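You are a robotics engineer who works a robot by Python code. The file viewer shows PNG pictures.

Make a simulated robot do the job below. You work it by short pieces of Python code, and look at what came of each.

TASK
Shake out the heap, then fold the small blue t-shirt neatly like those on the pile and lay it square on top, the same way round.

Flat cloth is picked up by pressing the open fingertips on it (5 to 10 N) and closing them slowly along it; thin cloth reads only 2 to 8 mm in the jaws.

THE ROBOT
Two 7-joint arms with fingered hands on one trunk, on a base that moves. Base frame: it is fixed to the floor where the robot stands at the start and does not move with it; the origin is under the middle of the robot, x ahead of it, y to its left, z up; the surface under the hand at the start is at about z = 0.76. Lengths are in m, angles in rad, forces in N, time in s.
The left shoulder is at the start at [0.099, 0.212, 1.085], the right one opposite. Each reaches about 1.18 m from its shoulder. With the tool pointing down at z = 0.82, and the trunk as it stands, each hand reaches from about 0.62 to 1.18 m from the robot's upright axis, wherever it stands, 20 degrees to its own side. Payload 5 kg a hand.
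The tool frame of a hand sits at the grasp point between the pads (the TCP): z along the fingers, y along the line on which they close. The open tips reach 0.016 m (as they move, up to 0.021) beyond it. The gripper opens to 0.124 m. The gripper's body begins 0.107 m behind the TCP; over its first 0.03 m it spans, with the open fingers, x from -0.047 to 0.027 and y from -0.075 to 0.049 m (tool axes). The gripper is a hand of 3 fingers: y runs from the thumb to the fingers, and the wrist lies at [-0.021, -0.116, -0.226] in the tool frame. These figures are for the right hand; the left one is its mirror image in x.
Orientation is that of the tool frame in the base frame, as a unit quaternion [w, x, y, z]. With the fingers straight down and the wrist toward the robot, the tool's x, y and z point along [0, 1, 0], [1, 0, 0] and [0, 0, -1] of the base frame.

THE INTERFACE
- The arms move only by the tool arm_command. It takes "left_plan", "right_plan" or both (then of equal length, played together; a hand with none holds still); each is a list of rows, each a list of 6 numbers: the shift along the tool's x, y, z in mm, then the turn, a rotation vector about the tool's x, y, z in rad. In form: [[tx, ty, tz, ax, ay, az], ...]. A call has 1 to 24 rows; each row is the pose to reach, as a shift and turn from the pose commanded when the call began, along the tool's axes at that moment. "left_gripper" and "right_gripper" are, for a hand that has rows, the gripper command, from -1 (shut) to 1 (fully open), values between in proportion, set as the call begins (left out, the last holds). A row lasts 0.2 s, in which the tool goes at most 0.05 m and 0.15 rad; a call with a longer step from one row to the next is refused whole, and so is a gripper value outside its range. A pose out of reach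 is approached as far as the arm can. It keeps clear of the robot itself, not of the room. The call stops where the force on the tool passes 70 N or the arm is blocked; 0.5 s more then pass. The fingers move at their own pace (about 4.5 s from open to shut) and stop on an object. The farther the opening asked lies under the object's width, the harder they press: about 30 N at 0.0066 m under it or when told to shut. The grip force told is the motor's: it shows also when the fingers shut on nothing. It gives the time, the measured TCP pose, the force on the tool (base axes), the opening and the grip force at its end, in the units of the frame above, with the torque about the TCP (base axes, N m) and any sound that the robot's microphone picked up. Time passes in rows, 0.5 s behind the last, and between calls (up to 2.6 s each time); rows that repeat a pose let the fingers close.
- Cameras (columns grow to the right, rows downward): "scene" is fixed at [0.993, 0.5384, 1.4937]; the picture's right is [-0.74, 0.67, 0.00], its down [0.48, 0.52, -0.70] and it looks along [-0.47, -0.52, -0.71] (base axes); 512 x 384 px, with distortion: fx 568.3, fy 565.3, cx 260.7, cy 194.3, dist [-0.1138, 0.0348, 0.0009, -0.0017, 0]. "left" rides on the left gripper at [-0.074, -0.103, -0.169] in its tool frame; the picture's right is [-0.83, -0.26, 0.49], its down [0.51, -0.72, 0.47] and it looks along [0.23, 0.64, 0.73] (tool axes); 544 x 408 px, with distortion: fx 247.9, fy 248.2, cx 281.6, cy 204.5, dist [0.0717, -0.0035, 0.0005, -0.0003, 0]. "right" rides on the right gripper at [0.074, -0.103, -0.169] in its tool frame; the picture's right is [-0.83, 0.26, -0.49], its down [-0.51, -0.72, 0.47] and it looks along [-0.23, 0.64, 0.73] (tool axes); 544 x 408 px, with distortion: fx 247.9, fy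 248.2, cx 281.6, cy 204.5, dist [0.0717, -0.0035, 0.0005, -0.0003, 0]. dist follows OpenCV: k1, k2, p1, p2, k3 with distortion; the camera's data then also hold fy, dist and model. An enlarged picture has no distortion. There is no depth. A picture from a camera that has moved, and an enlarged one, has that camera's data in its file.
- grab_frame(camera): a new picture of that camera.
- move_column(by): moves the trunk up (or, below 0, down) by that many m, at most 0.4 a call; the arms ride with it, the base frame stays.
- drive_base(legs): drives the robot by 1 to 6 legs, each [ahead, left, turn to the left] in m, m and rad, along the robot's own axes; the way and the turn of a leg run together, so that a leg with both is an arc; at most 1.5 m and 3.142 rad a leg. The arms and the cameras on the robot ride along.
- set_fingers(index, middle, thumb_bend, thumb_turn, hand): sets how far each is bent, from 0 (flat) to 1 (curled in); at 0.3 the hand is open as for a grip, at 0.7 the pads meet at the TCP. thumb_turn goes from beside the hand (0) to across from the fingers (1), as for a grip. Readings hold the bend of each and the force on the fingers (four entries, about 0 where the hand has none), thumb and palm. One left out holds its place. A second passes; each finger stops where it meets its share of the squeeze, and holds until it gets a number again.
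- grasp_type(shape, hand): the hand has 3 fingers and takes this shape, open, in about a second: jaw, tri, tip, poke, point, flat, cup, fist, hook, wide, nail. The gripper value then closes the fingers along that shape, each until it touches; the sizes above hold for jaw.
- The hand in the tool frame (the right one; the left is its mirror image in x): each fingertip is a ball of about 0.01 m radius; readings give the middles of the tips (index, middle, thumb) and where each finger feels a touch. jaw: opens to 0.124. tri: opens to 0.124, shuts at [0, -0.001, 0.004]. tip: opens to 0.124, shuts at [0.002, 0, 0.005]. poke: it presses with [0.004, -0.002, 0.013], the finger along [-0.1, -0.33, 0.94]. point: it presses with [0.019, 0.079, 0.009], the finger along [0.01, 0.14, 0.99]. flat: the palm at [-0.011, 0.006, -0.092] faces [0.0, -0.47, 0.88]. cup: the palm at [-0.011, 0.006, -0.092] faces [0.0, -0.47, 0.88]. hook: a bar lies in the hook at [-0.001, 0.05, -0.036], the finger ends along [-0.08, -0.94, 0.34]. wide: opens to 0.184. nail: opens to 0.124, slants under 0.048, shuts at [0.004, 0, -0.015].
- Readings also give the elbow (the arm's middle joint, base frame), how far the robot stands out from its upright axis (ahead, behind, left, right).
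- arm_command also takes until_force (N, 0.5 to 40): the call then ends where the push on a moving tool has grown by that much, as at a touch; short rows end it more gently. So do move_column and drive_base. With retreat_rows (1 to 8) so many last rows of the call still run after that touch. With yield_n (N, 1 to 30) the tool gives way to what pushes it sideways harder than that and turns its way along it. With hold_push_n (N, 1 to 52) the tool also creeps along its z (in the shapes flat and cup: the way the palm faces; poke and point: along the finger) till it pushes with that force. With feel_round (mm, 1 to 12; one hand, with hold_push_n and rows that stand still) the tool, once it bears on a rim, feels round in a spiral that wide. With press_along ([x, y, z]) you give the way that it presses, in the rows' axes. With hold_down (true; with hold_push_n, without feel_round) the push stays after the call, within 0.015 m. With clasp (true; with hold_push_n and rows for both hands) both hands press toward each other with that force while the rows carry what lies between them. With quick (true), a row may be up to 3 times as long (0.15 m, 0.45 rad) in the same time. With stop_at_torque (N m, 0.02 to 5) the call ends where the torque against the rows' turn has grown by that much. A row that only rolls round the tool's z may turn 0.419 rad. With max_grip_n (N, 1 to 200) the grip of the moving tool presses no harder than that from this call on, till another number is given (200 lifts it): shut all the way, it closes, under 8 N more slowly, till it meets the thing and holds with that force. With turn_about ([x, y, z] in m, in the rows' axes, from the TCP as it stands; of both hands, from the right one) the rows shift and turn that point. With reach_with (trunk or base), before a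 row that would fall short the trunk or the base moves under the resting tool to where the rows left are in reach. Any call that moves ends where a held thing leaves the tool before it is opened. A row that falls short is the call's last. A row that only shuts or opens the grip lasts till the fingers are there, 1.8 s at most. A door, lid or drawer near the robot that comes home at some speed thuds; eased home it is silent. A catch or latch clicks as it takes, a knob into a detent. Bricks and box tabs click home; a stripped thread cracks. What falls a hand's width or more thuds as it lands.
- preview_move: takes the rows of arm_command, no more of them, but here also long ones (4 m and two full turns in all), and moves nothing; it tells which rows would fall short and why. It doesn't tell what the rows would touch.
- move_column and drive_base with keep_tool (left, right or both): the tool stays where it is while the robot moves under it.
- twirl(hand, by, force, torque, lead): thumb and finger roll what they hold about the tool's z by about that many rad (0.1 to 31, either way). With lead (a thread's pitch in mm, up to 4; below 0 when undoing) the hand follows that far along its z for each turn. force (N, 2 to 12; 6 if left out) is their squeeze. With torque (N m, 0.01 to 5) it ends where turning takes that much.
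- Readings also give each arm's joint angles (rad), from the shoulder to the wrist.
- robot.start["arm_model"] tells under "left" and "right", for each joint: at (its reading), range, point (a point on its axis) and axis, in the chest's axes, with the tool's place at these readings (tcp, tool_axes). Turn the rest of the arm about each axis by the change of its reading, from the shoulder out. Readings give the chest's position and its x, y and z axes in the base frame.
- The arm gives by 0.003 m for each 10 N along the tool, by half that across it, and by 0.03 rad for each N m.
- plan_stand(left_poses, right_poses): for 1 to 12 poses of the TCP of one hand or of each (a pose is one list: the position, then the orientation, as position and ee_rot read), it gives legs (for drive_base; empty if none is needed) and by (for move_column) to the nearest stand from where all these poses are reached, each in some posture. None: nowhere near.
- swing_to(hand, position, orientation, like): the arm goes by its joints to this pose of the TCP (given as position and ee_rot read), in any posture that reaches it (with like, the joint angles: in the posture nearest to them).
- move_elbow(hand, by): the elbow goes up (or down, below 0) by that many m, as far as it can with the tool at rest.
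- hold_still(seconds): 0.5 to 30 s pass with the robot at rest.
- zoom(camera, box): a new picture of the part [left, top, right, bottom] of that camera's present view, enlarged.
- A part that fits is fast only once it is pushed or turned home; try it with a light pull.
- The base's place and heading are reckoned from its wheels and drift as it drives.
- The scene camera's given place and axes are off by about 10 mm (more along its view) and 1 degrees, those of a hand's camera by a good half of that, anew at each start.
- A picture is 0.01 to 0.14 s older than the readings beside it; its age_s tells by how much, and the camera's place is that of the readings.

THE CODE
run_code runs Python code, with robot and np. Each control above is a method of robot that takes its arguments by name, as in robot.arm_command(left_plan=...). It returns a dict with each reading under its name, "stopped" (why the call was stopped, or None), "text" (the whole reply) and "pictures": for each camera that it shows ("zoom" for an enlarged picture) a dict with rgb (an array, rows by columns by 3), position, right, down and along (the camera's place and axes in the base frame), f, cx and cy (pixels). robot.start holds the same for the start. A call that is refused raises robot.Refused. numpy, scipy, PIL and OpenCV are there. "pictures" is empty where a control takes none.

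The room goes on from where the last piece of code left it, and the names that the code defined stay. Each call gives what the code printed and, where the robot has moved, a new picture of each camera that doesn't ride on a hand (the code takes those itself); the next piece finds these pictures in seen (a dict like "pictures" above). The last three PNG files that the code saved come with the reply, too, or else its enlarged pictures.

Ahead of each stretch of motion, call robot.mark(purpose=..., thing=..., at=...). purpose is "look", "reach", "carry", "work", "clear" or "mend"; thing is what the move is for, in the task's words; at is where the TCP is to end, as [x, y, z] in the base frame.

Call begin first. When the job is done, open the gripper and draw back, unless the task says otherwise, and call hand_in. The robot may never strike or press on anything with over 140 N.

Request:
begin()

```text
The code runs in /workdir/runs/start0.
clock: 0.0
left_position: [0.4674, 0.4988, 1.0647]
left_ee_rot: [0.001, 0.71, 0.704, 0.002]
left_force: [0.0, 0.0, 0.0]
left_torque: [0.0, 0.0, 0.0]
left_finger_gap: 0.1238
left_gripper_force: 0.1
left_shape: jaw
left_bend: [0.3, 0.3, 0.3, 0.97]
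left_finger forces: [0.0, 0.0, 0.1, 0.0, 0.0, 0.1]
left_fingertips: [[-0.0084, 0.0712, 0.0039], [0.0157, 0.0714, 0.0054], [0.0001, -0.0714, 0.0018]]
left_joint angles: [0.415, 1.258, 1.031, 2.286, 1.511, -1.805, 0.445]
left_elbow: [0.0918, 0.6763, 0.9659]
right_position: [0.6552, -0.0637, 1.0068]
right_ee_rot: [-0.002, 0.709, 0.705, -0.002]
right_force: [0.0, 0.0, 0.0]
right_torque: [0.0, 0.0, 0.0]
right_finger_gap: 0.1238
right_gripper_force: 0.0
right_shape: jaw
right_bend: [0.3, 0.3, 0.3, 0.97]
right_finger forces: [0.1, 0.1, 0.1, 0.0, 0.0, 0.0]
right_fingertips: [[0.0093, 0.071, 0.0035], [-0.0156, 0.0725, 0.005], [-0.0002, -0.0715, 0.0017]]
right_joint angles: [2.306, 0.745, -1.325, 2.201, 1.18, -1.693, 1.388]
right_elbow: [0.472, -0.5097, 1.1331]
trunk travel left (down, up): [-0.274, 0.29]
robot x, y, heading: [0.0003, -0.0003, 0.005]
stands out: [0.75, 0.3, 0.76, 0.59]
chest position: [0.083, 0.0001, 1.0971]
chest axes: [[0.8068, -0.0001, -0.5908], [0.0001, 1.0, 0.0], [0.5908, 0.0, 0.8068]]
at 0 s; pictures: scene
```

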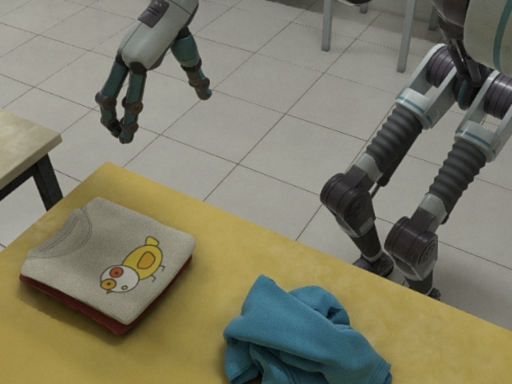

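```python
import numpy as np, cv2
from PIL import Image
print(robot.start.keys())
for k,v in robot.start.items():
    if k not in('pictures','text'): print(k,v)
for k,p in robot.start['pictures'].items(): print(k,{a:b for a,b in p.items() if a!='rgb'})
def save(p,name,s=2):
    im=Image.fromarray(np.asarray(p['rgb']).astype(np.uint8)); im=im.resize((im.width*s,im.height*s),Image.LANCZOS); im.save(name)
P0={}
for c in ['left','right','scene']:
    r=robot.grab_frame(camera=c); P0[c]=r['pictures'][c]; save(P0[c],c+'.png'); print(c,{a:b for a,b in P0[c].items() if a!='rgb'})
```

```text
dict_keys(['stopped', 'text', 'clock', 'left_position', 'left_ee_rot', 'left_force', 'left_torque', 'left_finger_gap', 'left_gripper_force', 'left_shape', 'left_bend', 'left_finger forces', 'left_fingertips', 'left_joint angles', 'left_elbow', 'right_position', 'right_ee_rot', 'right_force', 'right_torque', 'right_finger_gap', 'right_gripper_force', 'right_shape', 'right_bend', 'right_finger forces', 'right_fingertips', 'right_joint angles', 'right_elbow', 'trunk travel left (down, up)', 'robot x, y, heading', 'stands out', 'chest position', 'chest axes', 'pictures', 'arm_model'])
stopped None
clock 0.0
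left_position [0.4674, 0.4988, 1.0647]
left_ee_rot [0.001, 0.71, 0.704, 0.002]
left_force [0.0, 0.0, 0.0]
left_torque [0.0, 0.0, 0.0]
left_finger_gap 0.1238
left_gripper_force 0.1
left_shape jaw
left_bend [0.3, 0.3, 0.3, 0.97]
left_finger forces [0.0, 0.0, 0.1, 0.0, 0.0, 0.1]
left_fingertips [[-0.0084, 0.0712, 0.0039], [0.0157, 0.0714, 0.0054], [0.0001, -0.0714, 0.0018]]
left_joint angles [0.415, 1.258, 1.031, 2.286, 1.511, -1.805, 0.445]
left_elbow [0.0918, 0.6763, 0.9659]
right_position [0.6552, -0.0637, 1.0068]
right_ee_rot [-0.002, 0.709, 0.705, -0.002]
right_force [0.0, 0.0, 0.0]
right_torque [0.0, 0.0, 0.0]
right_finger_gap 0.1238
right_gripper_force 0.0
right_shape jaw
right_bend [0.3, 0.3, 0.3, 0.97]
right_finger forces [0.1, 0.1, 0.1, 0.0, 0.0, 0.0]
right_fingertips [[0.0093, 0.071, 0.0035], [-0.0156, 0.0725, 0.005], [-0.0002, -0.0715, 0.0017]]
right_joint angles [2.306, 0.745, -1.325, 2.201, 1.18, -1.693, 1.388]
right_elbow [0.472, -0.5097, 1.1331]
trunk travel left (down, up) [-0.274, 0.29]
robot x, y, heading [0.0003, -0.0003, 0.005]
stands out [0.75, 0.3, 0.76, 0.59]
chest position [0.083, 0.0001, 1.0971]
chest axes [[0.8068, -0.0001, -0.5908], [0.0001, 1.0, 0.0], [0.5908, 0.0, 0.8068]]
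arm_model {'left': {'at': [0.41452, 1.25821, 1.03132, 2.28656, 1.5118, -1.80537, 0.44488], 'range': [[-1.15192, 2.96706], [-0.40143, 2.56563], [-2.56563, 2.56563], [0.03491, 2.51327], [-2.86234, 2.86234], [-2.00713, 2.00713], [-3.00197, 3.00197]], 'point': [[0.02, 0.1279, 0.0], [0.02, 0.2117, 0.0], [0.0378, 0.3483, -0.0404], [0.0843, 0.6764, -0.1004], [0.0946, 0.6483, 0.0423], [0.1022, 0.5206, 0.314], [0.155, 0.5205, 0.2983]], 'axis': [[0.0, -1.0, 0.0], [0.9153, 0.0, 0.4028], [-0.1239, -0.9515, 0.2815], [0.9822, -0.158, -0.1018], [-0.0254, 0.4252, -0.9047], [-0.128, -0.899, -0.4189], [-0.9584, 0.0035, 0.2854]], 'slides': [False, False, False, False, False, False, False], 'tcp': [0.3292, 0.4988, 0.2011], 'tool_axes': [[0.0058, 1.0, 0.0072], [0.8047, -0.009, 0.5936], [0.5937, 0.0024, -0.8047]]}, 'right': {'at': [2.3061, 0.74491, -1.32383, 2.20034, 1.17897, -1.69367, 1.38701], 'range': [[-1.15192, 2.96706], [-0.40143, 2.56563], [-2.56563, 2.56563], [0.03491, 2.51327], [-2.86234, 2.86234], [-2.00713, 2.00713], [-3.00197, 3.00197]], 'point': [[0.02, -0.128, 0.0], [0.02, -0.2117, 0.0], [0.0982, -0.309, 0.0708], [0.2925, -0.5104, 0.2583], [0.3067, -0.3772, 0.3158], [0.2888, -0.0843, 0.3796], [0.3414, -0.0845, 0.3634]], 'axis': [[0.0, -1.0, 0.0], [0.6708, 0.0, -0.7416], [0.5452, -0.6779, 0.4932], [-0.7733, -0.1797, 0.608], [-0.0595, 0.9753, 0.2125], [0.2881, -0.1871, 0.9392], [0.9558, -0.0033, -0.2939]], 'slides': [False, False, False, False, False, False, False], 'tcp': [0.515, -0.0636, 0.2649], 'tool_axes': [[0.0045, 1.0, 0.0033], [0.8099, -0.0056, 0.5865], [0.5865, 0.0, -0.8099]]}}
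scene {'position': array([0.993 , 0.5384, 1.4937]), 'right': array([-0.7388,  0.674 ,  0.    ]), 'down': array([ 0.4789,  0.5249, -0.7037]), 'along': array([-0.4743, -0.5199, -0.7105]), 'f': 568.3, 'cx': 260.7, 'cy': 194.3, 'fy': 565.3, 'dist': array([-0.1138,  0.0348,  0.0009, -0.0017,  0.    ]), 'model': 'radial', 'age_s': 0.022}
right {'position': array([0.5538, 0.0111, 1.1762]), 'right': array([ 0.2606, -0.831 ,  0.4913]), 'down': array([-0.7268, -0.5039, -0.4668]), 'along': array([ 0.6355, -0.2354, -0.7353]), 'f': 247.9, 'cx': 281.6, 'cy': 204.5, 'fy': 248.2, 'dist': array([ 0.0717, -0.0035,  0.0005, -0.0003,  0.    ]), 'model': 'radial', 'age_s': 0.037}
left {'position': array([0.3637, 0.4247, 1.2332]), 'right': array([-0.2672, -0.8272, -0.4943]), 'down': array([-0.7158,  0.5138, -0.4729]), 'along': array([ 0.6452,  0.2275, -0.7294]), 'f': 247.9, 'cx': 281.6, 'cy': 204.5, 'fy': 248.2, 'dist': array([ 0.0717, -0.0035,  0.0005, -0.0003,  0.    ]), 'model': 'radial', 'age_s': 0.021}
left {'position': array([0.3637, 0.4247, 1.2332]), 'right': array([-0.2672, -0.8272, -0.4943]), 'down': array([-0.7158,  0.5138, -0.4729]), 'along': array([ 0.6452,  0.2275, -0.7294]), 'f': 247.9, 'cx': 281.6, 'cy': 204.5, 'fy': 248.2, 'dist': array([ 0.0717, -0.0035,  0.0005, -0.0003,  0.    ]), 'model': 'radial', 'age_s': 0.021}
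right {'position': array([0.5538, 0.0111, 1.1762]), 'right': array([ 0.2606, -0.831 ,  0.4913]), 'down': array([-0.7268, -0.5039, -0.4668]), 'along': array([ 0.6355, -0.2354, -0.7353]), 'f': 247.9, 'cx': 281.6, 'cy': 204.5, 'fy': 248.2, 'dist': array([ 0.0717, -0.0035,  0.0005, -0.0003,  0.    ]), 'model': 'radial', 'age_s': 0.037}
scene {'position': array([0.993 , 0.5384, 1.4937]), 'right': array([-0.7388,  0.674 ,  0.    ]), 'down': array([ 0.4789,  0.5249, -0.7037]), 'along': array([-0.4743, -0.5199, -0.7105]), 'f': 568.3, 'cx': 260.7, 'cy': 194.3, 'fy': 565.3, 'dist': array([-0.1138,  0.0348,  0.0009, -0.0017,  0.    ]), 'model': 'radial', 'age_s': 0.022}
at 0 s; pictures: left.png, right.png, scene.png
```

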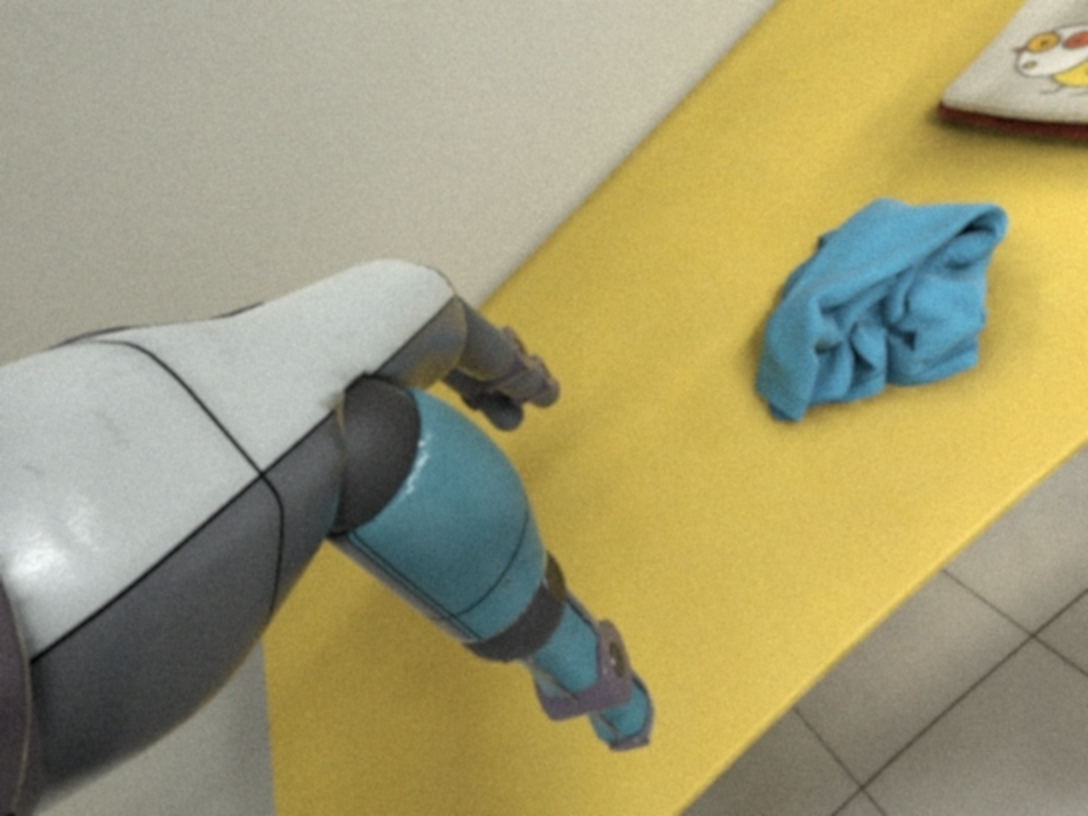

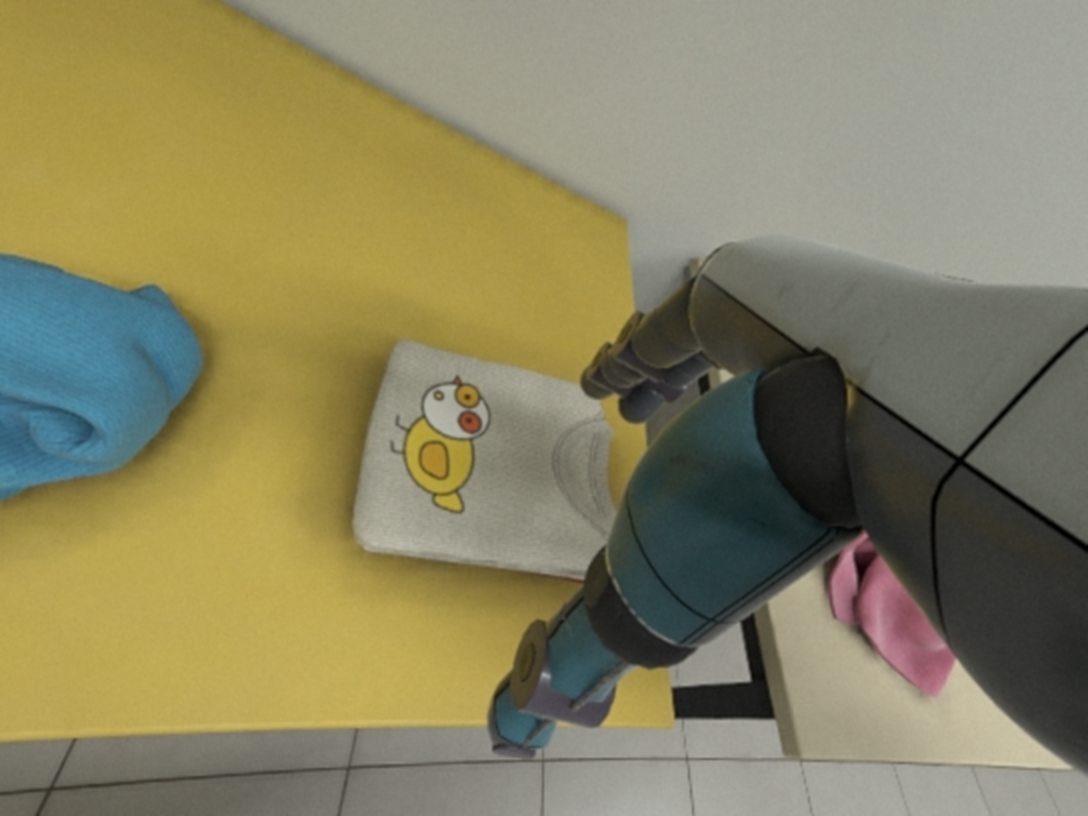

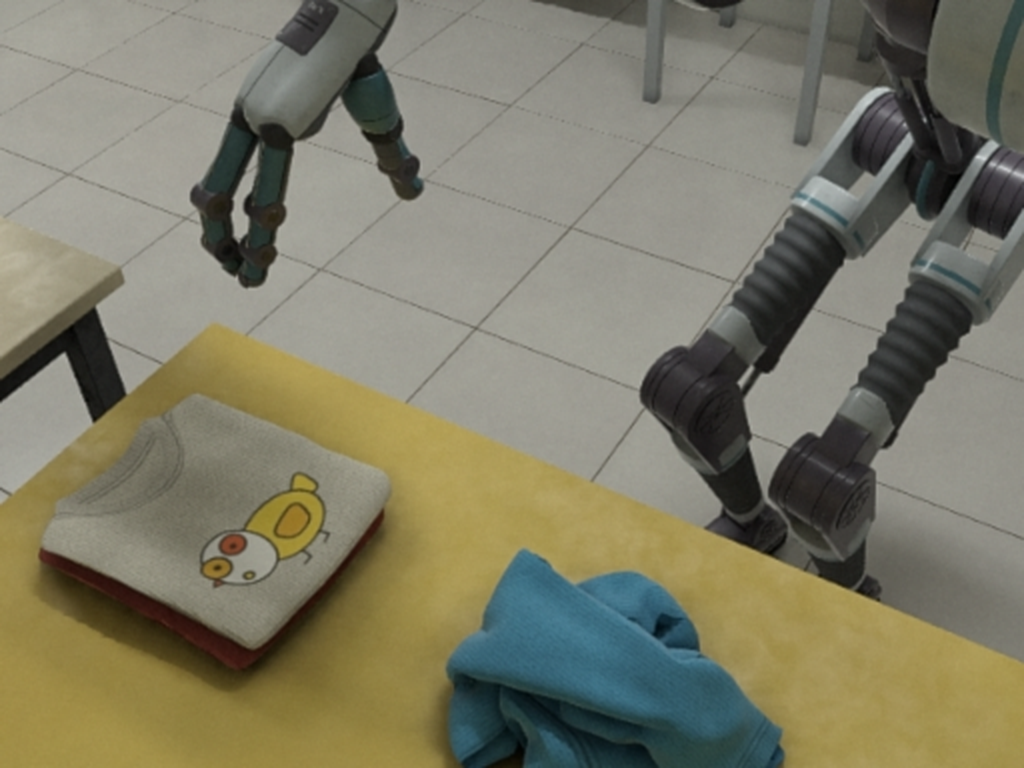

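```python
from scipy.spatial.transform import Rotation as Rot, Slerp
from PIL import ImageDraw
def Kof(p):
    return np.array([[p['f'],0,p['cx']],[0,p.get('fy',p['f']),p['cy']],[0,0,1.]]), np.array(p.get('dist',np.zeros(5)),float)
def Rof(p):
    R=np.array([p['right'],p['down'],p['along']],float); u,s,vt=np.linalg.svd(R); return u@vt
def proj(p,X):
    X=np.atleast_2d(np.array(X,float)); K,d=Kof(p); Y=(X-np.array(p['position']))@Rof(p).T
    z=Y[:,2]; x=Y[:,0]/z; y=Y[:,1]/z; r2=x*x+y*y
    f=1+d[0]*r2+d[1]*r2**2+d[4]*r2**3
    xd=x*f+2*d[2]*x*y+d[3]*(r2+2*x*x); yd=y*f+d[2]*(r2+2*y*y)+2*d[3]*x*y
    uv=np.stack([K[0,0]*xd+K[0,2],K[1,1]*yd+K[1,2]],1); uv[(z<=0.01)|(r2>4)]=-1e4
    return uv
def ray(p,uv):
    K,d=Kof(p); n=cv2.undistortPoints(np.array(uv,float).reshape(-1,1,2),K,d).reshape(-1,2)
    D=np.c_[n,np.ones(len(n))]@Rof(p); return D/np.linalg.norm(D,axis=1,keepdims=True)
def unproj(p,uv,z=0.76):
    D=ray(p,uv); o=np.array(p['position']); t=(z-o[2])/D[:,2]; return o+D*t[:,None]
def tri(obs):
    A=np.zeros((3,3));b=np.zeros(3)
    for p,uv in obs:
        d=ray(p,[uv])[0]; M=np.eye(3)-np.outer(d,d); A+=M;b+=M@np.array(p['position'])
    X=np.linalg.solve(A,b); res=[np.linalg.norm(np.cross(X-np.array(p['position']),ray(p,[uv])[0])) for p,uv in obs]
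    return X,np.round(res,4)
def ortho(p,z=0.76,xr=(0.35,1.15),yr=(-0.4,0.9),s=900,name=None,grid=0.1):
    H=int((xr[1]-xr[0])*s);W=int((yr[1]-yr[0])*s)
    xs=xr[1]-(np.arange(H)+.5)/s; ys=yr[1]-(np.arange(W)+.5)/s
    XX,YY=np.meshgrid(xs,ys,indexing='ij'); uv=proj(p,np.stack([XX.ravel(),YY.ravel(),np.full(XX.size,z)],1)).astype(np.float32)
    im=cv2.remap(np.asarray(p['rgb']).astype(np.uint8),uv[:,0].reshape(H,W),uv[:,1].reshape(H,W),cv2.INTER_CUBIC)
    if name:
        o=im.copy()
        if grid:
            ov=o.copy()
            for x in np.arange(np.ceil(xr[0]/grid)*grid,xr[1],grid):
                r=int((xr[1]-x)*s); cv2.line(ov,(0,r),(W,r),(255,255,255),1); cv2.putText(o,'%.2f'%x,(2,r-2),0,0.45,(255,0,0),1); cv2.putText(ov,'%.2f'%x,(2,r-2),0,0.45,(255,0,0),1)
            for y in np.arange(np.ceil(yr[0]/grid)*grid,yr[1],grid):
                c=int((yr[1]-y)*s); cv2.line(ov,(c,0),(c,H),(255,255,255),1); cv2.putText(o,'%.2f'%y,(c+2,12),0,0.45,(255,0,0),1); cv2.putText(ov,'%.2f'%y,(c+2,12),0,0.45,(255,0,0),1)
            o=cv2.addWeighted(o,0.65,ov,0.35,0)
        Image.fromarray(o).save(name)
    return im
for c in P0: ortho(P0[c],name='o_'+c+'.png')
```

```text
at 0 s; pictures: o_left.png, o_right.png, o_scene.png
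```

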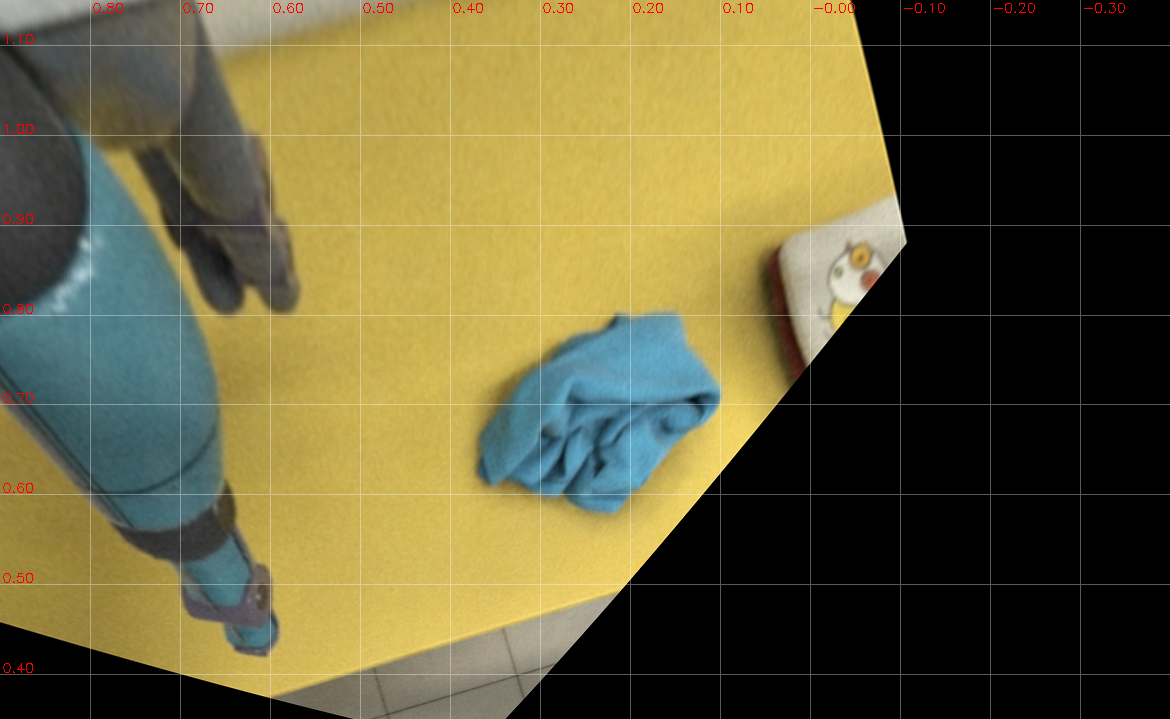

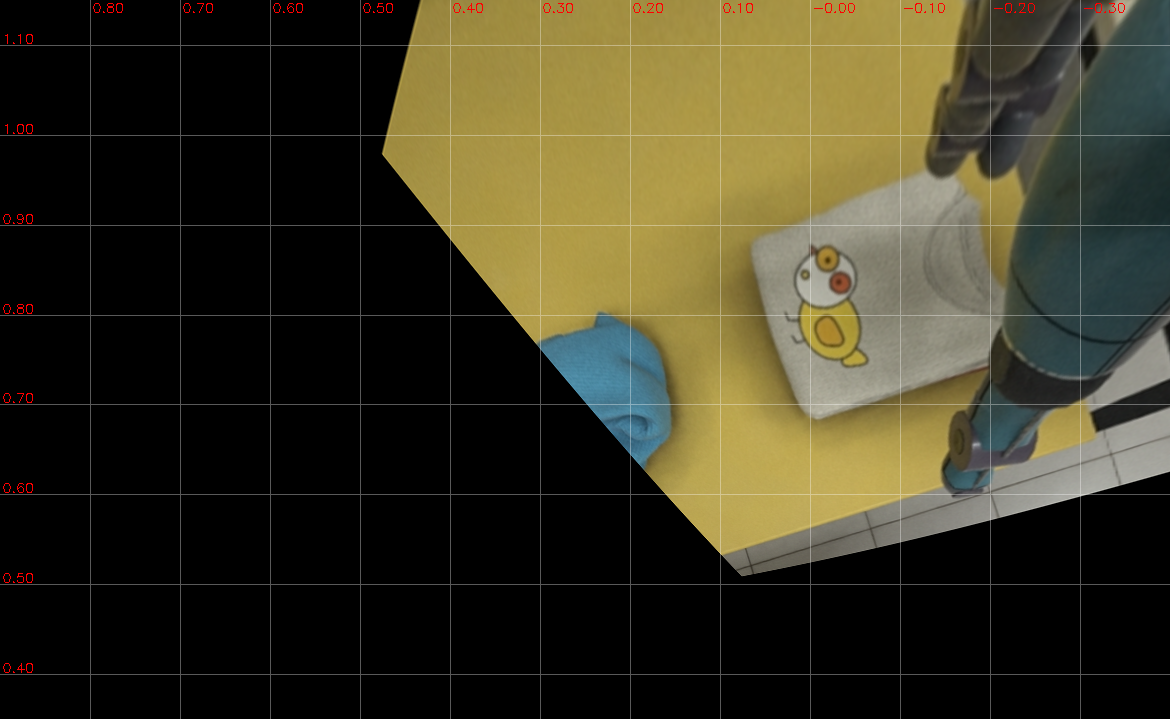

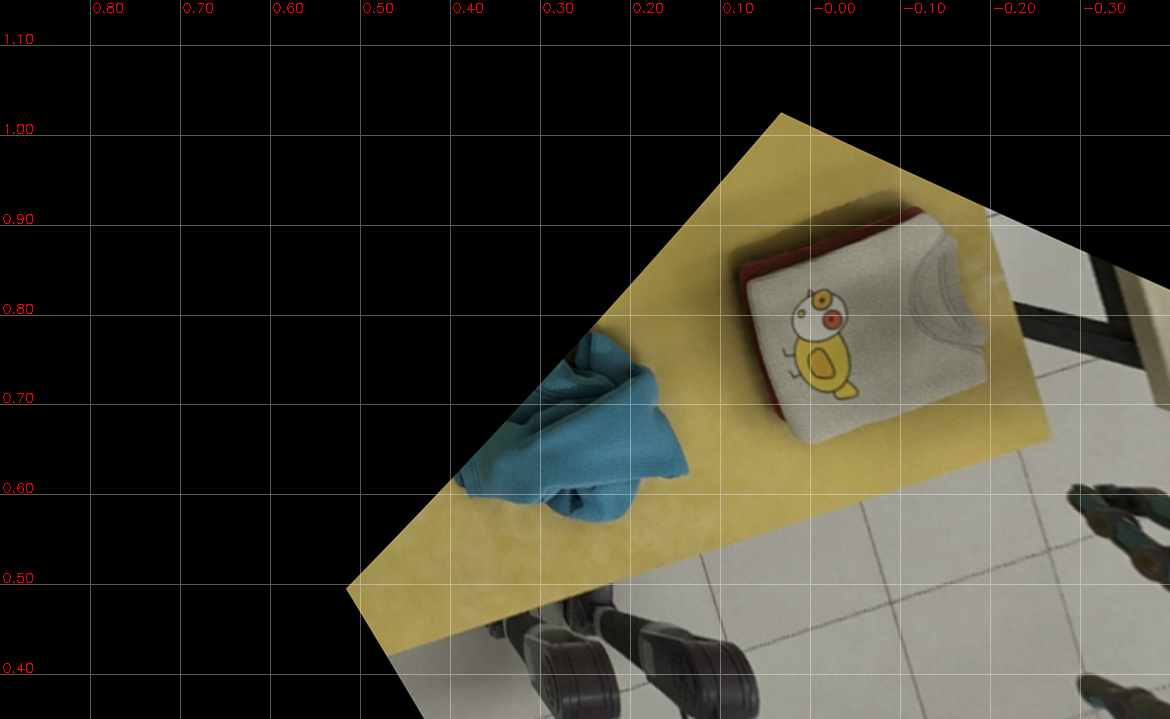

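```python
def zoom(cam,box,name=None):
    r=robot.zoom(camera=cam,box=box); p=r['pictures']['zoom']
    if name: save(p,name,2 if p['rgb'].shape[1]<600 else 1)
    return p
z1=zoom('scene',[10,180,210,340],'z1.png')
z2=zoom('scene',[210,250,400,384],'z2.png')
z3=zoom('left',[360,80,520,220],'z3.png')
print(z1['rgb'].shape,{a:b for a,b in z1.items() if a!='rgb'})
```

```text
(384, 512, 3) {'position': array([0.993 , 0.5384, 1.4937]), 'right': array([-0.7388,  0.674 ,  0.    ]), 'down': array([ 0.4789,  0.5249, -0.7037]), 'along': array([-0.4743, -0.5199, -0.7105]), 'f': 1321.2, 'cx': 613.9, 'cy': 34.3, 'age_s': 0.022}
at 0 s; pictures: z1.png, z2.png, z3.png
```

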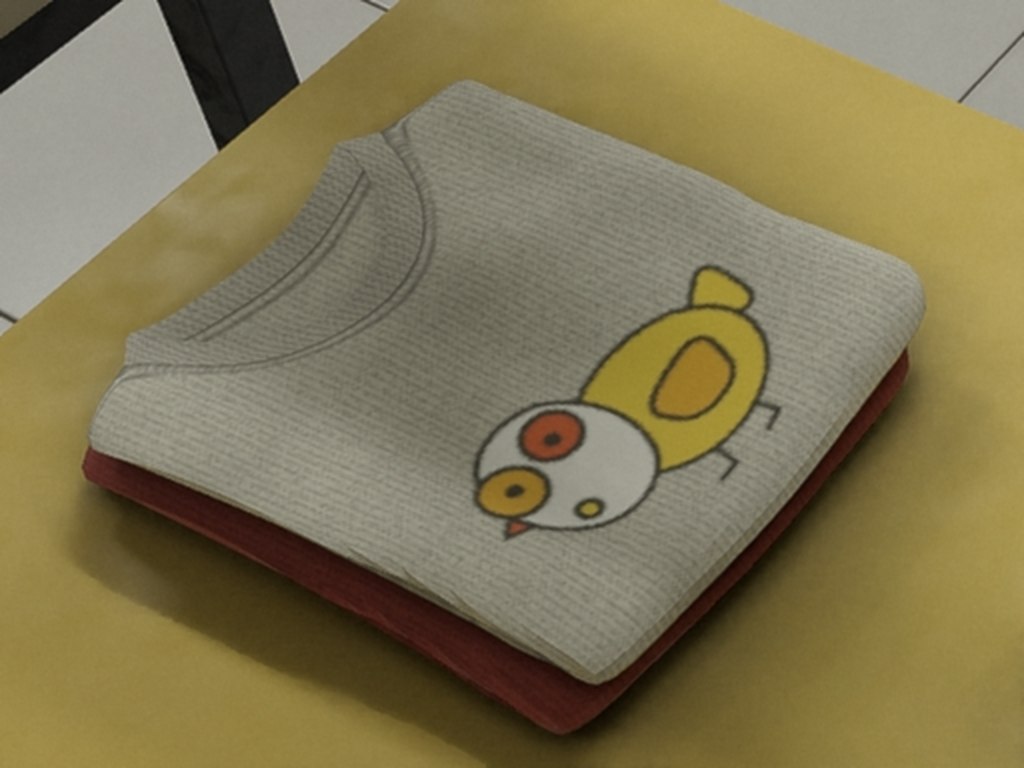

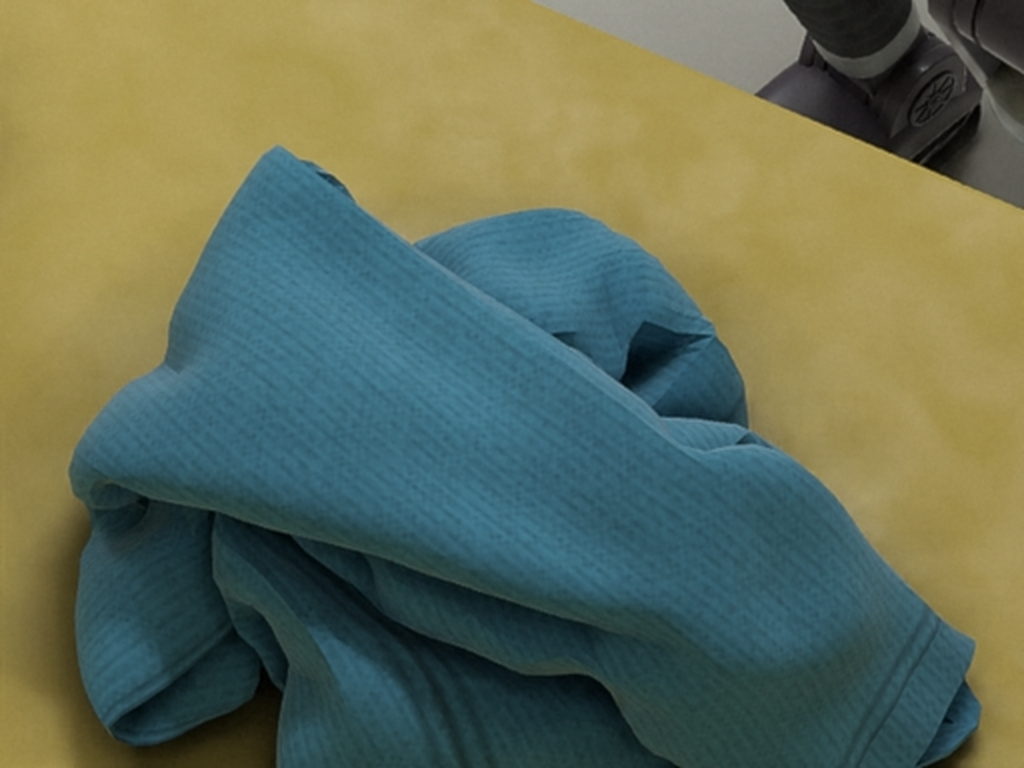

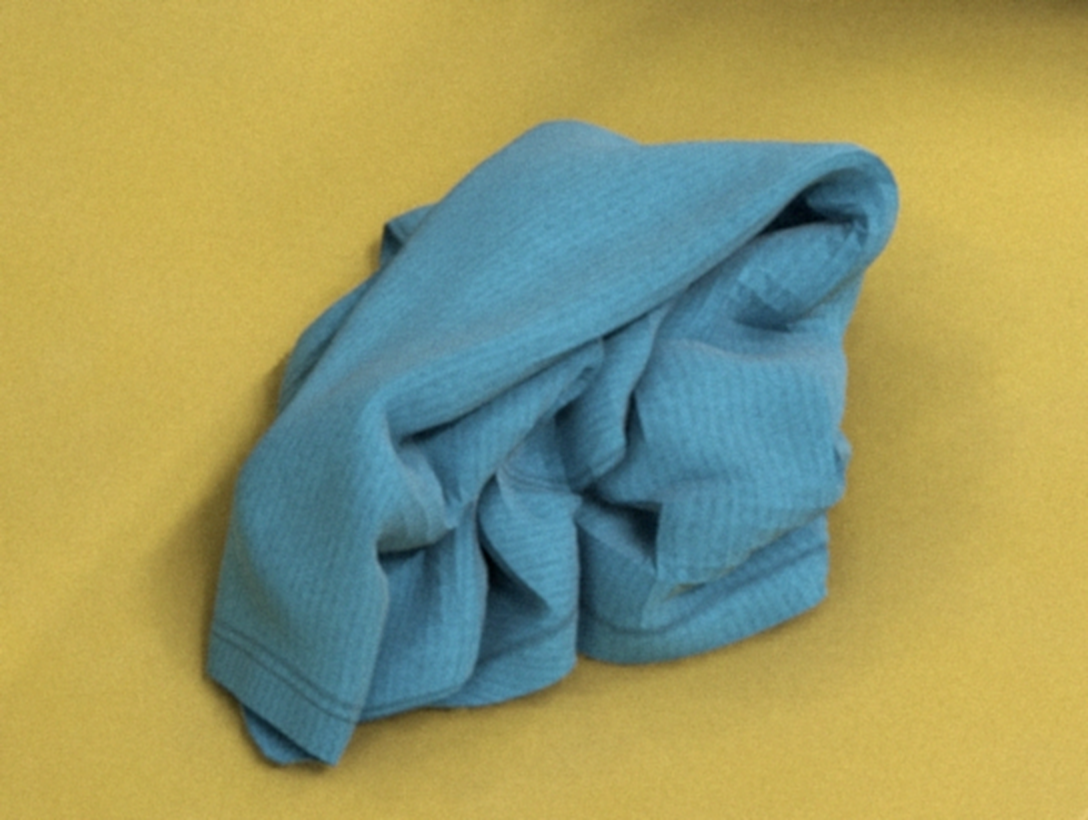

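```python
z4=zoom('right',[0,110,130,260],'z4.png')
z5=zoom('scene',[215,310,330,384],'z5.png')
z6=zoom('scene',[300,310,400,384],'z6.png')
```

```text
at 0 s; pictures: z4.png, z5.png, z6.png
```

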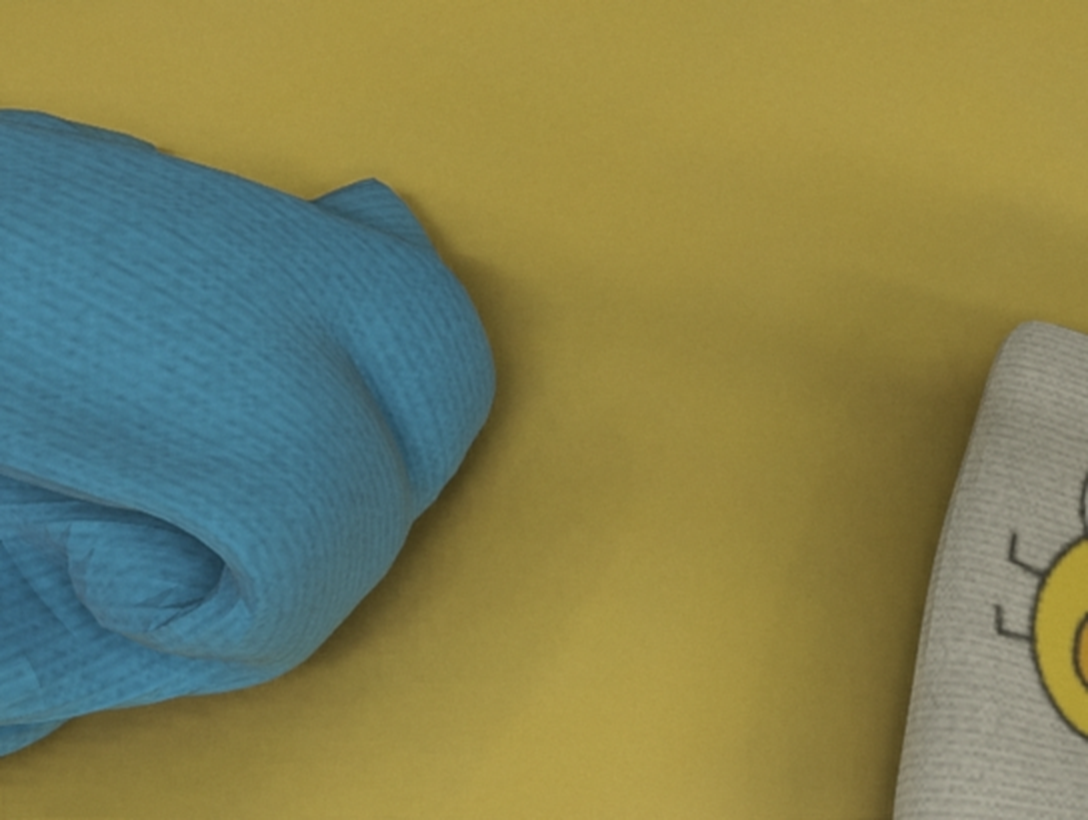

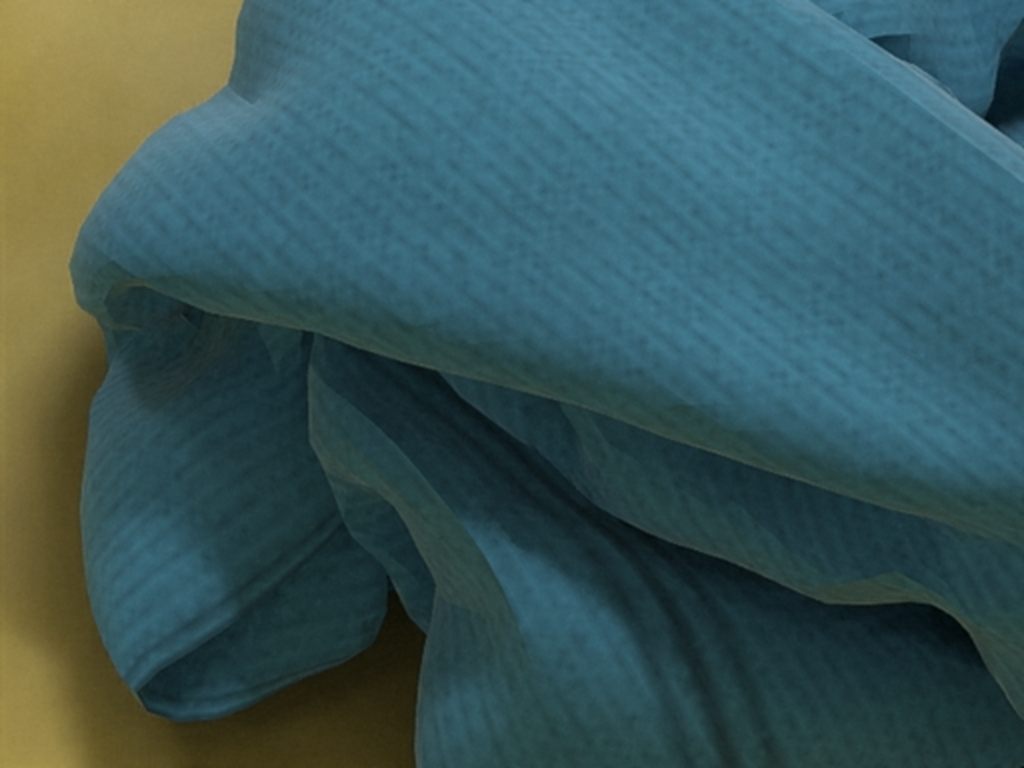

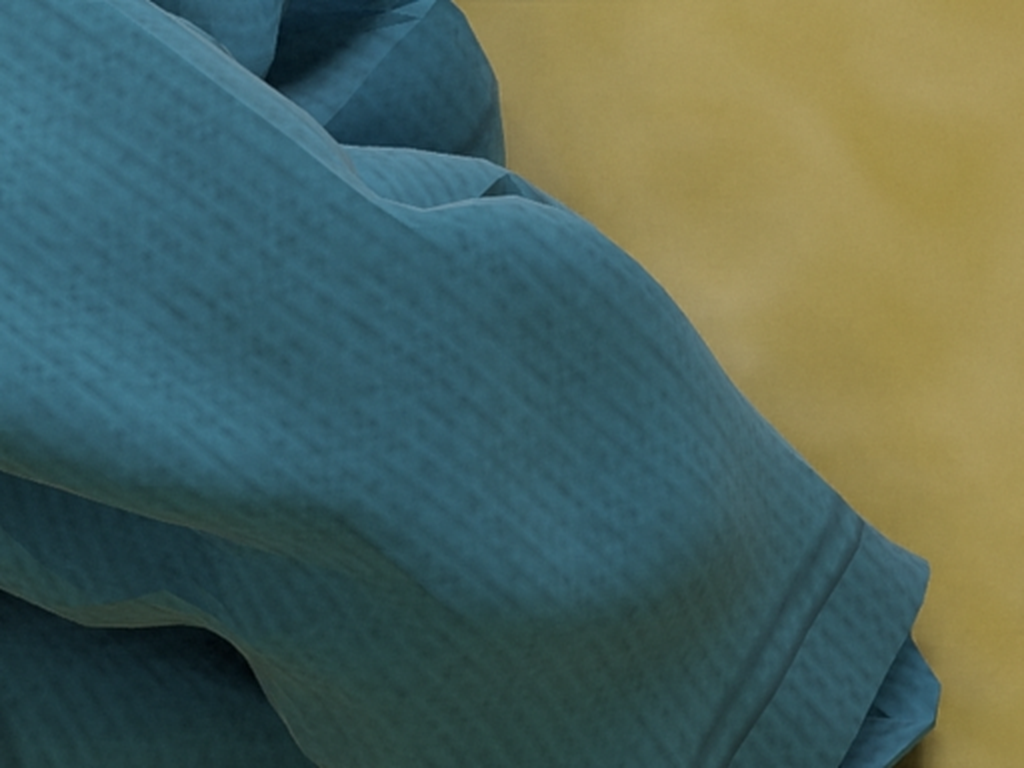

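```python
z7=zoom('right',[160,150,330,305],'z7.png')
z8=zoom('left',[450,0,544,80],'z8.png')
z9=zoom('left',[370,140,470,220],'z9.png')
```

```text
at 0 s; pictures: z7.png, z8.png, z9.png
```

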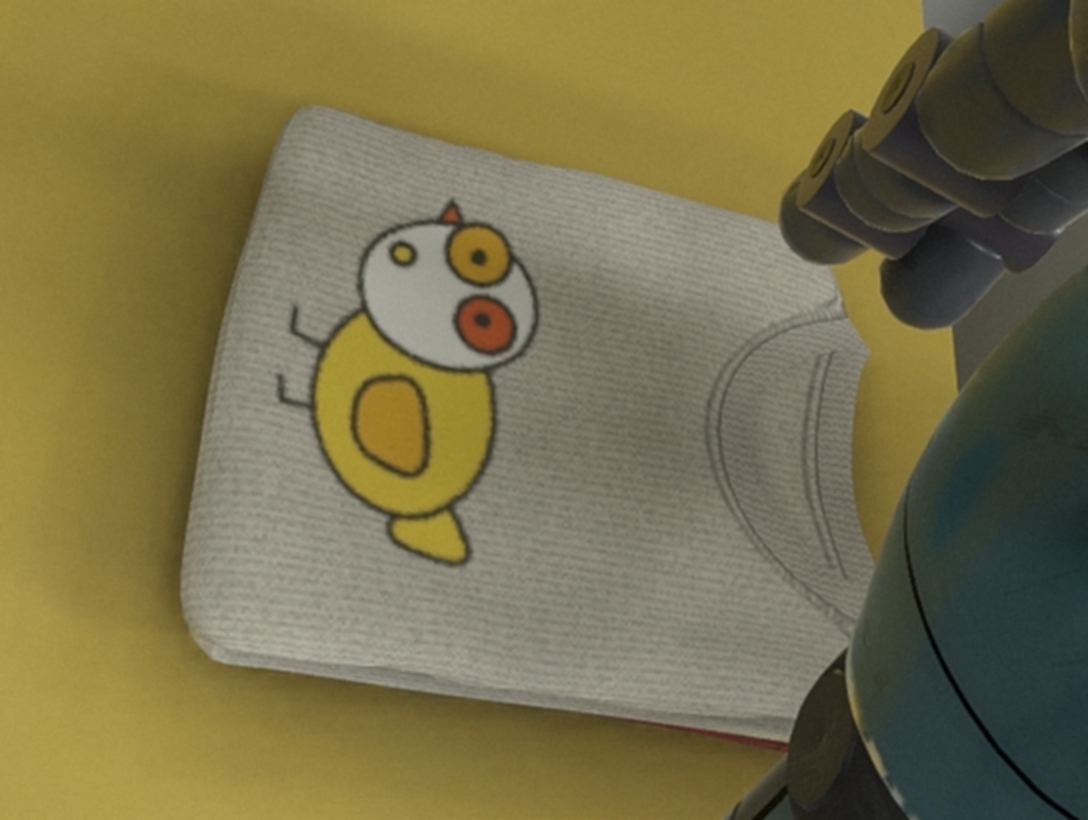

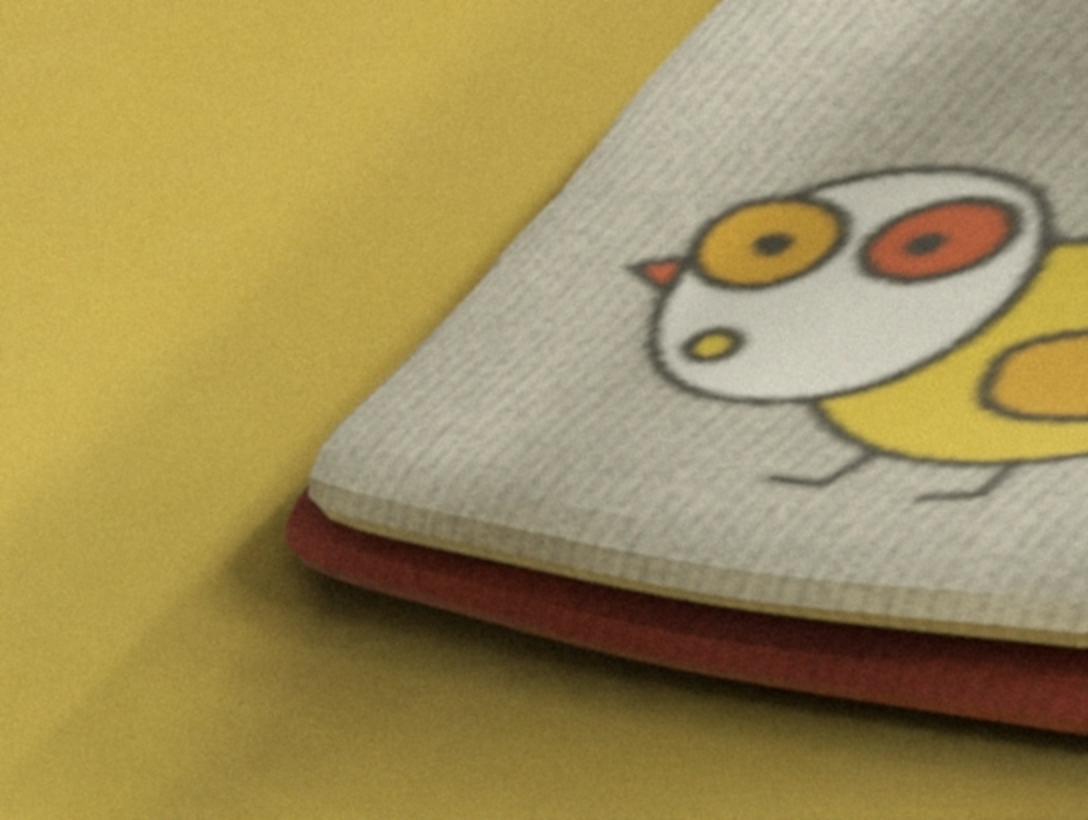

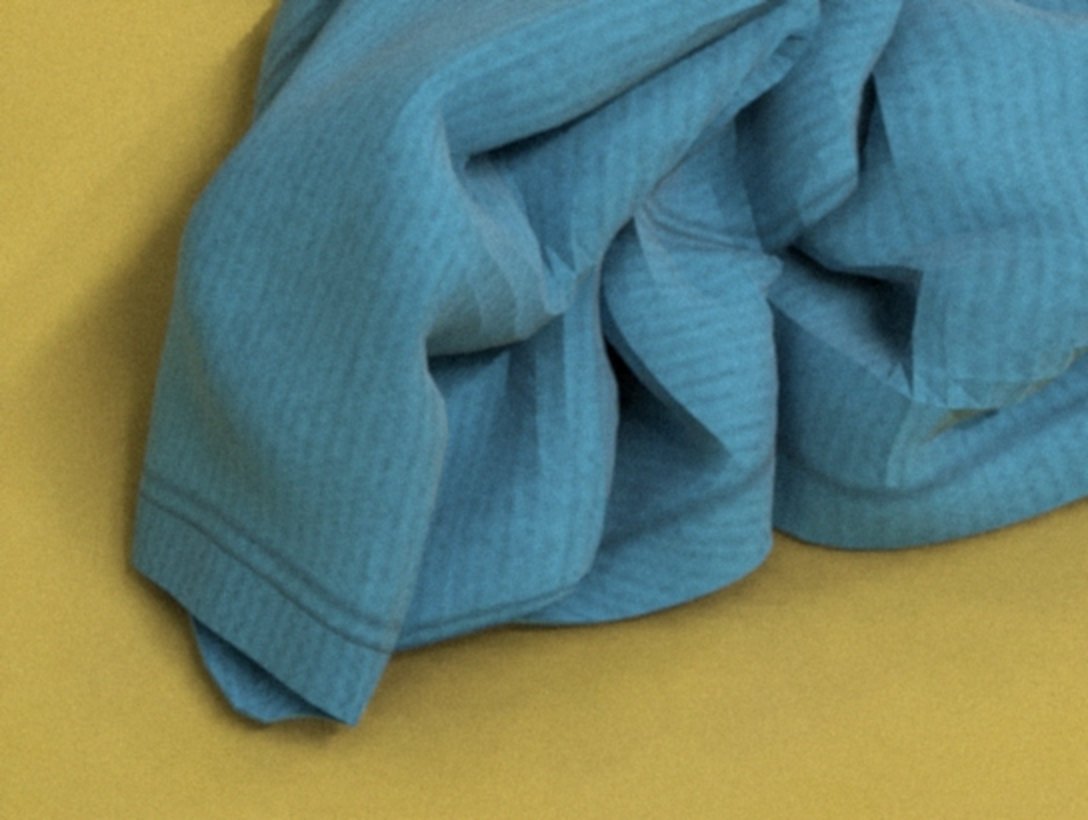

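```python
np.set_printoptions(precision=4,suppress=True,linewidth=160)
h=lambda *a:(np.array(a,float)+0.5)/2-0.5
for n,o in {'eyeO':[(z1,h(514,491)),(z7,h(478,257)),(z8,h(773,243))],
 'eyeR':[(z1,h(552,439)),(z7,h(482,320)),(z8,h(927,243))],
 'dot':[(z1,h(589,508)),(z7,h(402,253)),(z8,h(712,345))],
 'foot':[(z1,h(724,479)),(z7,h(296,306)),(z8,h(770,478))],
 'neckfar':[(z1,h(128,333)),(z7,h(869,353))],
 'hem tip':[(z6,h(928,565)),(z9,h(357,724))],
 'hem low':[(z6,h(936,722)),(z9,h(262,722))],
 'stitch':[(z6,h(862,522)),(z9,h(392,652))],
 'sleeve tip':[(z5,h(140,695)),(z4,h(375,179))],
 'table corner':[(P0['scene'],h(214,322)),(P0['right'],h(673,727))],
 'heap top':[(z2,h(278,147)),(z3,h(880,160)),(z4,h(240,590))]}.items():
    print(n,*tri(o))
for z in (0.76,0.75):
  print(z)
  print('front L',unproj(P0['left'],[h(682,812),h(1086,445)],z))
  print('front R',unproj(P0['right'],[h(2,741),h(673,727),h(627,220),h(225,2)],z))
  print('front S',unproj(P0['scene'],[h(1022,660),h(214,322),h(2,503)],z))
  print('back L',unproj(P0['left'],[h(480,305),h(775,3),h(262,640),h(275,812)],z))
print('hem pts',unproj(z3,[h(208,672),h(335,765),h(360,722),h(470,690),h(575,668),h(585,657),h(680,658),h(828,590),h(828,520)],0.765))
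```

```text
eyeO [ 0.8255 -0.0105  0.7927] [0.0182 0.0112 0.0095]
eyeR [ 0.8046 -0.0217  0.7909] [0.0183 0.0113 0.0094]
dot [0.8115 0.0122 0.7923] [0.0177 0.0109 0.0094]
foot [0.7734 0.0323 0.7925] [0.0179 0.0111 0.0094]
neckfar [ 0.8884 -0.1636  0.7829] [0.016 0.016]
hem tip [0.6009 0.3672 0.7693] [0.0131 0.0131]
hem low [0.6148 0.3802 0.7615] [0.0139 0.0139]
stitch [0.6062 0.3572 0.7768] [0.0145 0.0145]
sleeve tip [0.7904 0.2381 0.7663] [0.0117 0.0117]
table corner [ 0.6574 -0.3055  0.7486] [0.0172 0.0172]
heap top [0.657  0.1553 0.8236] [0.0145 0.01   0.0067]
0.76
front L [[0.3752 0.5957 0.76  ]
 [0.49   0.2142 0.76  ]]
front R [[ 0.5332  0.0973  0.76  ]
 [ 0.6626 -0.3174  0.76  ]
 [ 1.3436 -0.1146  0.76  ]
 [ 1.1734  0.4232  0.76  ]]
front S [[ 0.4192  0.468   0.76  ]
 [ 0.6622 -0.2687  0.76  ]
 [ 0.9184 -0.1935  0.76  ]]
back L [[ 1.09    0.6484  0.76  ]
 [ 1.2859 -0.0033  0.76  ]
 [ 0.7139  1.1089  0.76  ]
 [ 0.5053  1.0445  0.76  ]]
0.75
front L [[0.3755 0.5993 0.75  ]
 [0.4927 0.2098 0.75  ]]
front R [[ 0.5327  0.0994  0.75  ]
 [ 0.6652 -0.3253  0.75  ]
 [ 1.3626 -0.1176  0.75  ]
 [ 1.1883  0.4331  0.75  ]]
front S [[ 0.4114  0.4671  0.75  ]
 [ 0.6577 -0.2797  0.75  ]
 [ 0.9174 -0.2035  0.75  ]]
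back L [[ 1.1053  0.6532  0.75  ]
 [ 1.3054 -0.0123  0.75  ]
 [ 0.7213  1.1234  0.75  ]
 [ 0.5083  1.0576  0.75  ]]
hem pts [[0.6598 0.3682 0.765 ]
 [0.6053 0.3538 0.765 ]
 [0.6145 0.3394 0.765 ]
 [0.6058 0.3076 0.765 ]
 [0.5954 0.2805 0.765 ]
 [0.597  0.2762 0.765 ]
 [0.5821 0.2573 0.765 ]
 [0.5792 0.2156 0.765 ]
 [0.5987 0.2005 0.765 ]]
at 0 s; pictures: none, as the robot has not moved
```

```python
S=robot.start
def q2R(q): return Rot.from_quat([q[1],q[2],q[3],q[0]]).as_matrix()
def R2q(R):
    q=Rot.from_matrix(R).as_quat(); return [q[3],q[0],q[1],q[2]]
def tips(S,hd): return np.array(S[hd+'_position'])+np.array(S[hd+'_fingertips'])@q2R(S[hd+'_ee_rot']).T
def mark(p,X,name,rad=0.01,s=2):
    im=cv2.resize(np.asarray(p['rgb']).astype(np.uint8),None,fx=s,fy=s,interpolation=cv2.INTER_CUBIC)
    for x in np.atleast_2d(X):
        uv=(proj(p,x)[0]+0.5)*s-0.5; d=(x-p['position'])@Rof(p)[2]
        if uv[0]>-1000:
            cv2.circle(im,(int(uv[0]),int(uv[1])),max(2,int(rad/d*p['f']*s)),(255,0,0),1); cv2.circle(im,(int(uv[0]),int(uv[1])),2,(255,0,0),-1)
    Image.fromarray(im).save(name)
za=zoom('scene',[80,50,230,160]); mark(za,tips(S,'right'),'a.png')
zb=zoom('right',[200,160,400,390]); mark(zb,tips(S,'right'),'b.png')
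zc=zoom('left',[180,160,380,390]); mark(zc,tips(S,'left'),'c.png')
```

```text
at 0 s; pictures: a.png, b.png, c.png
```

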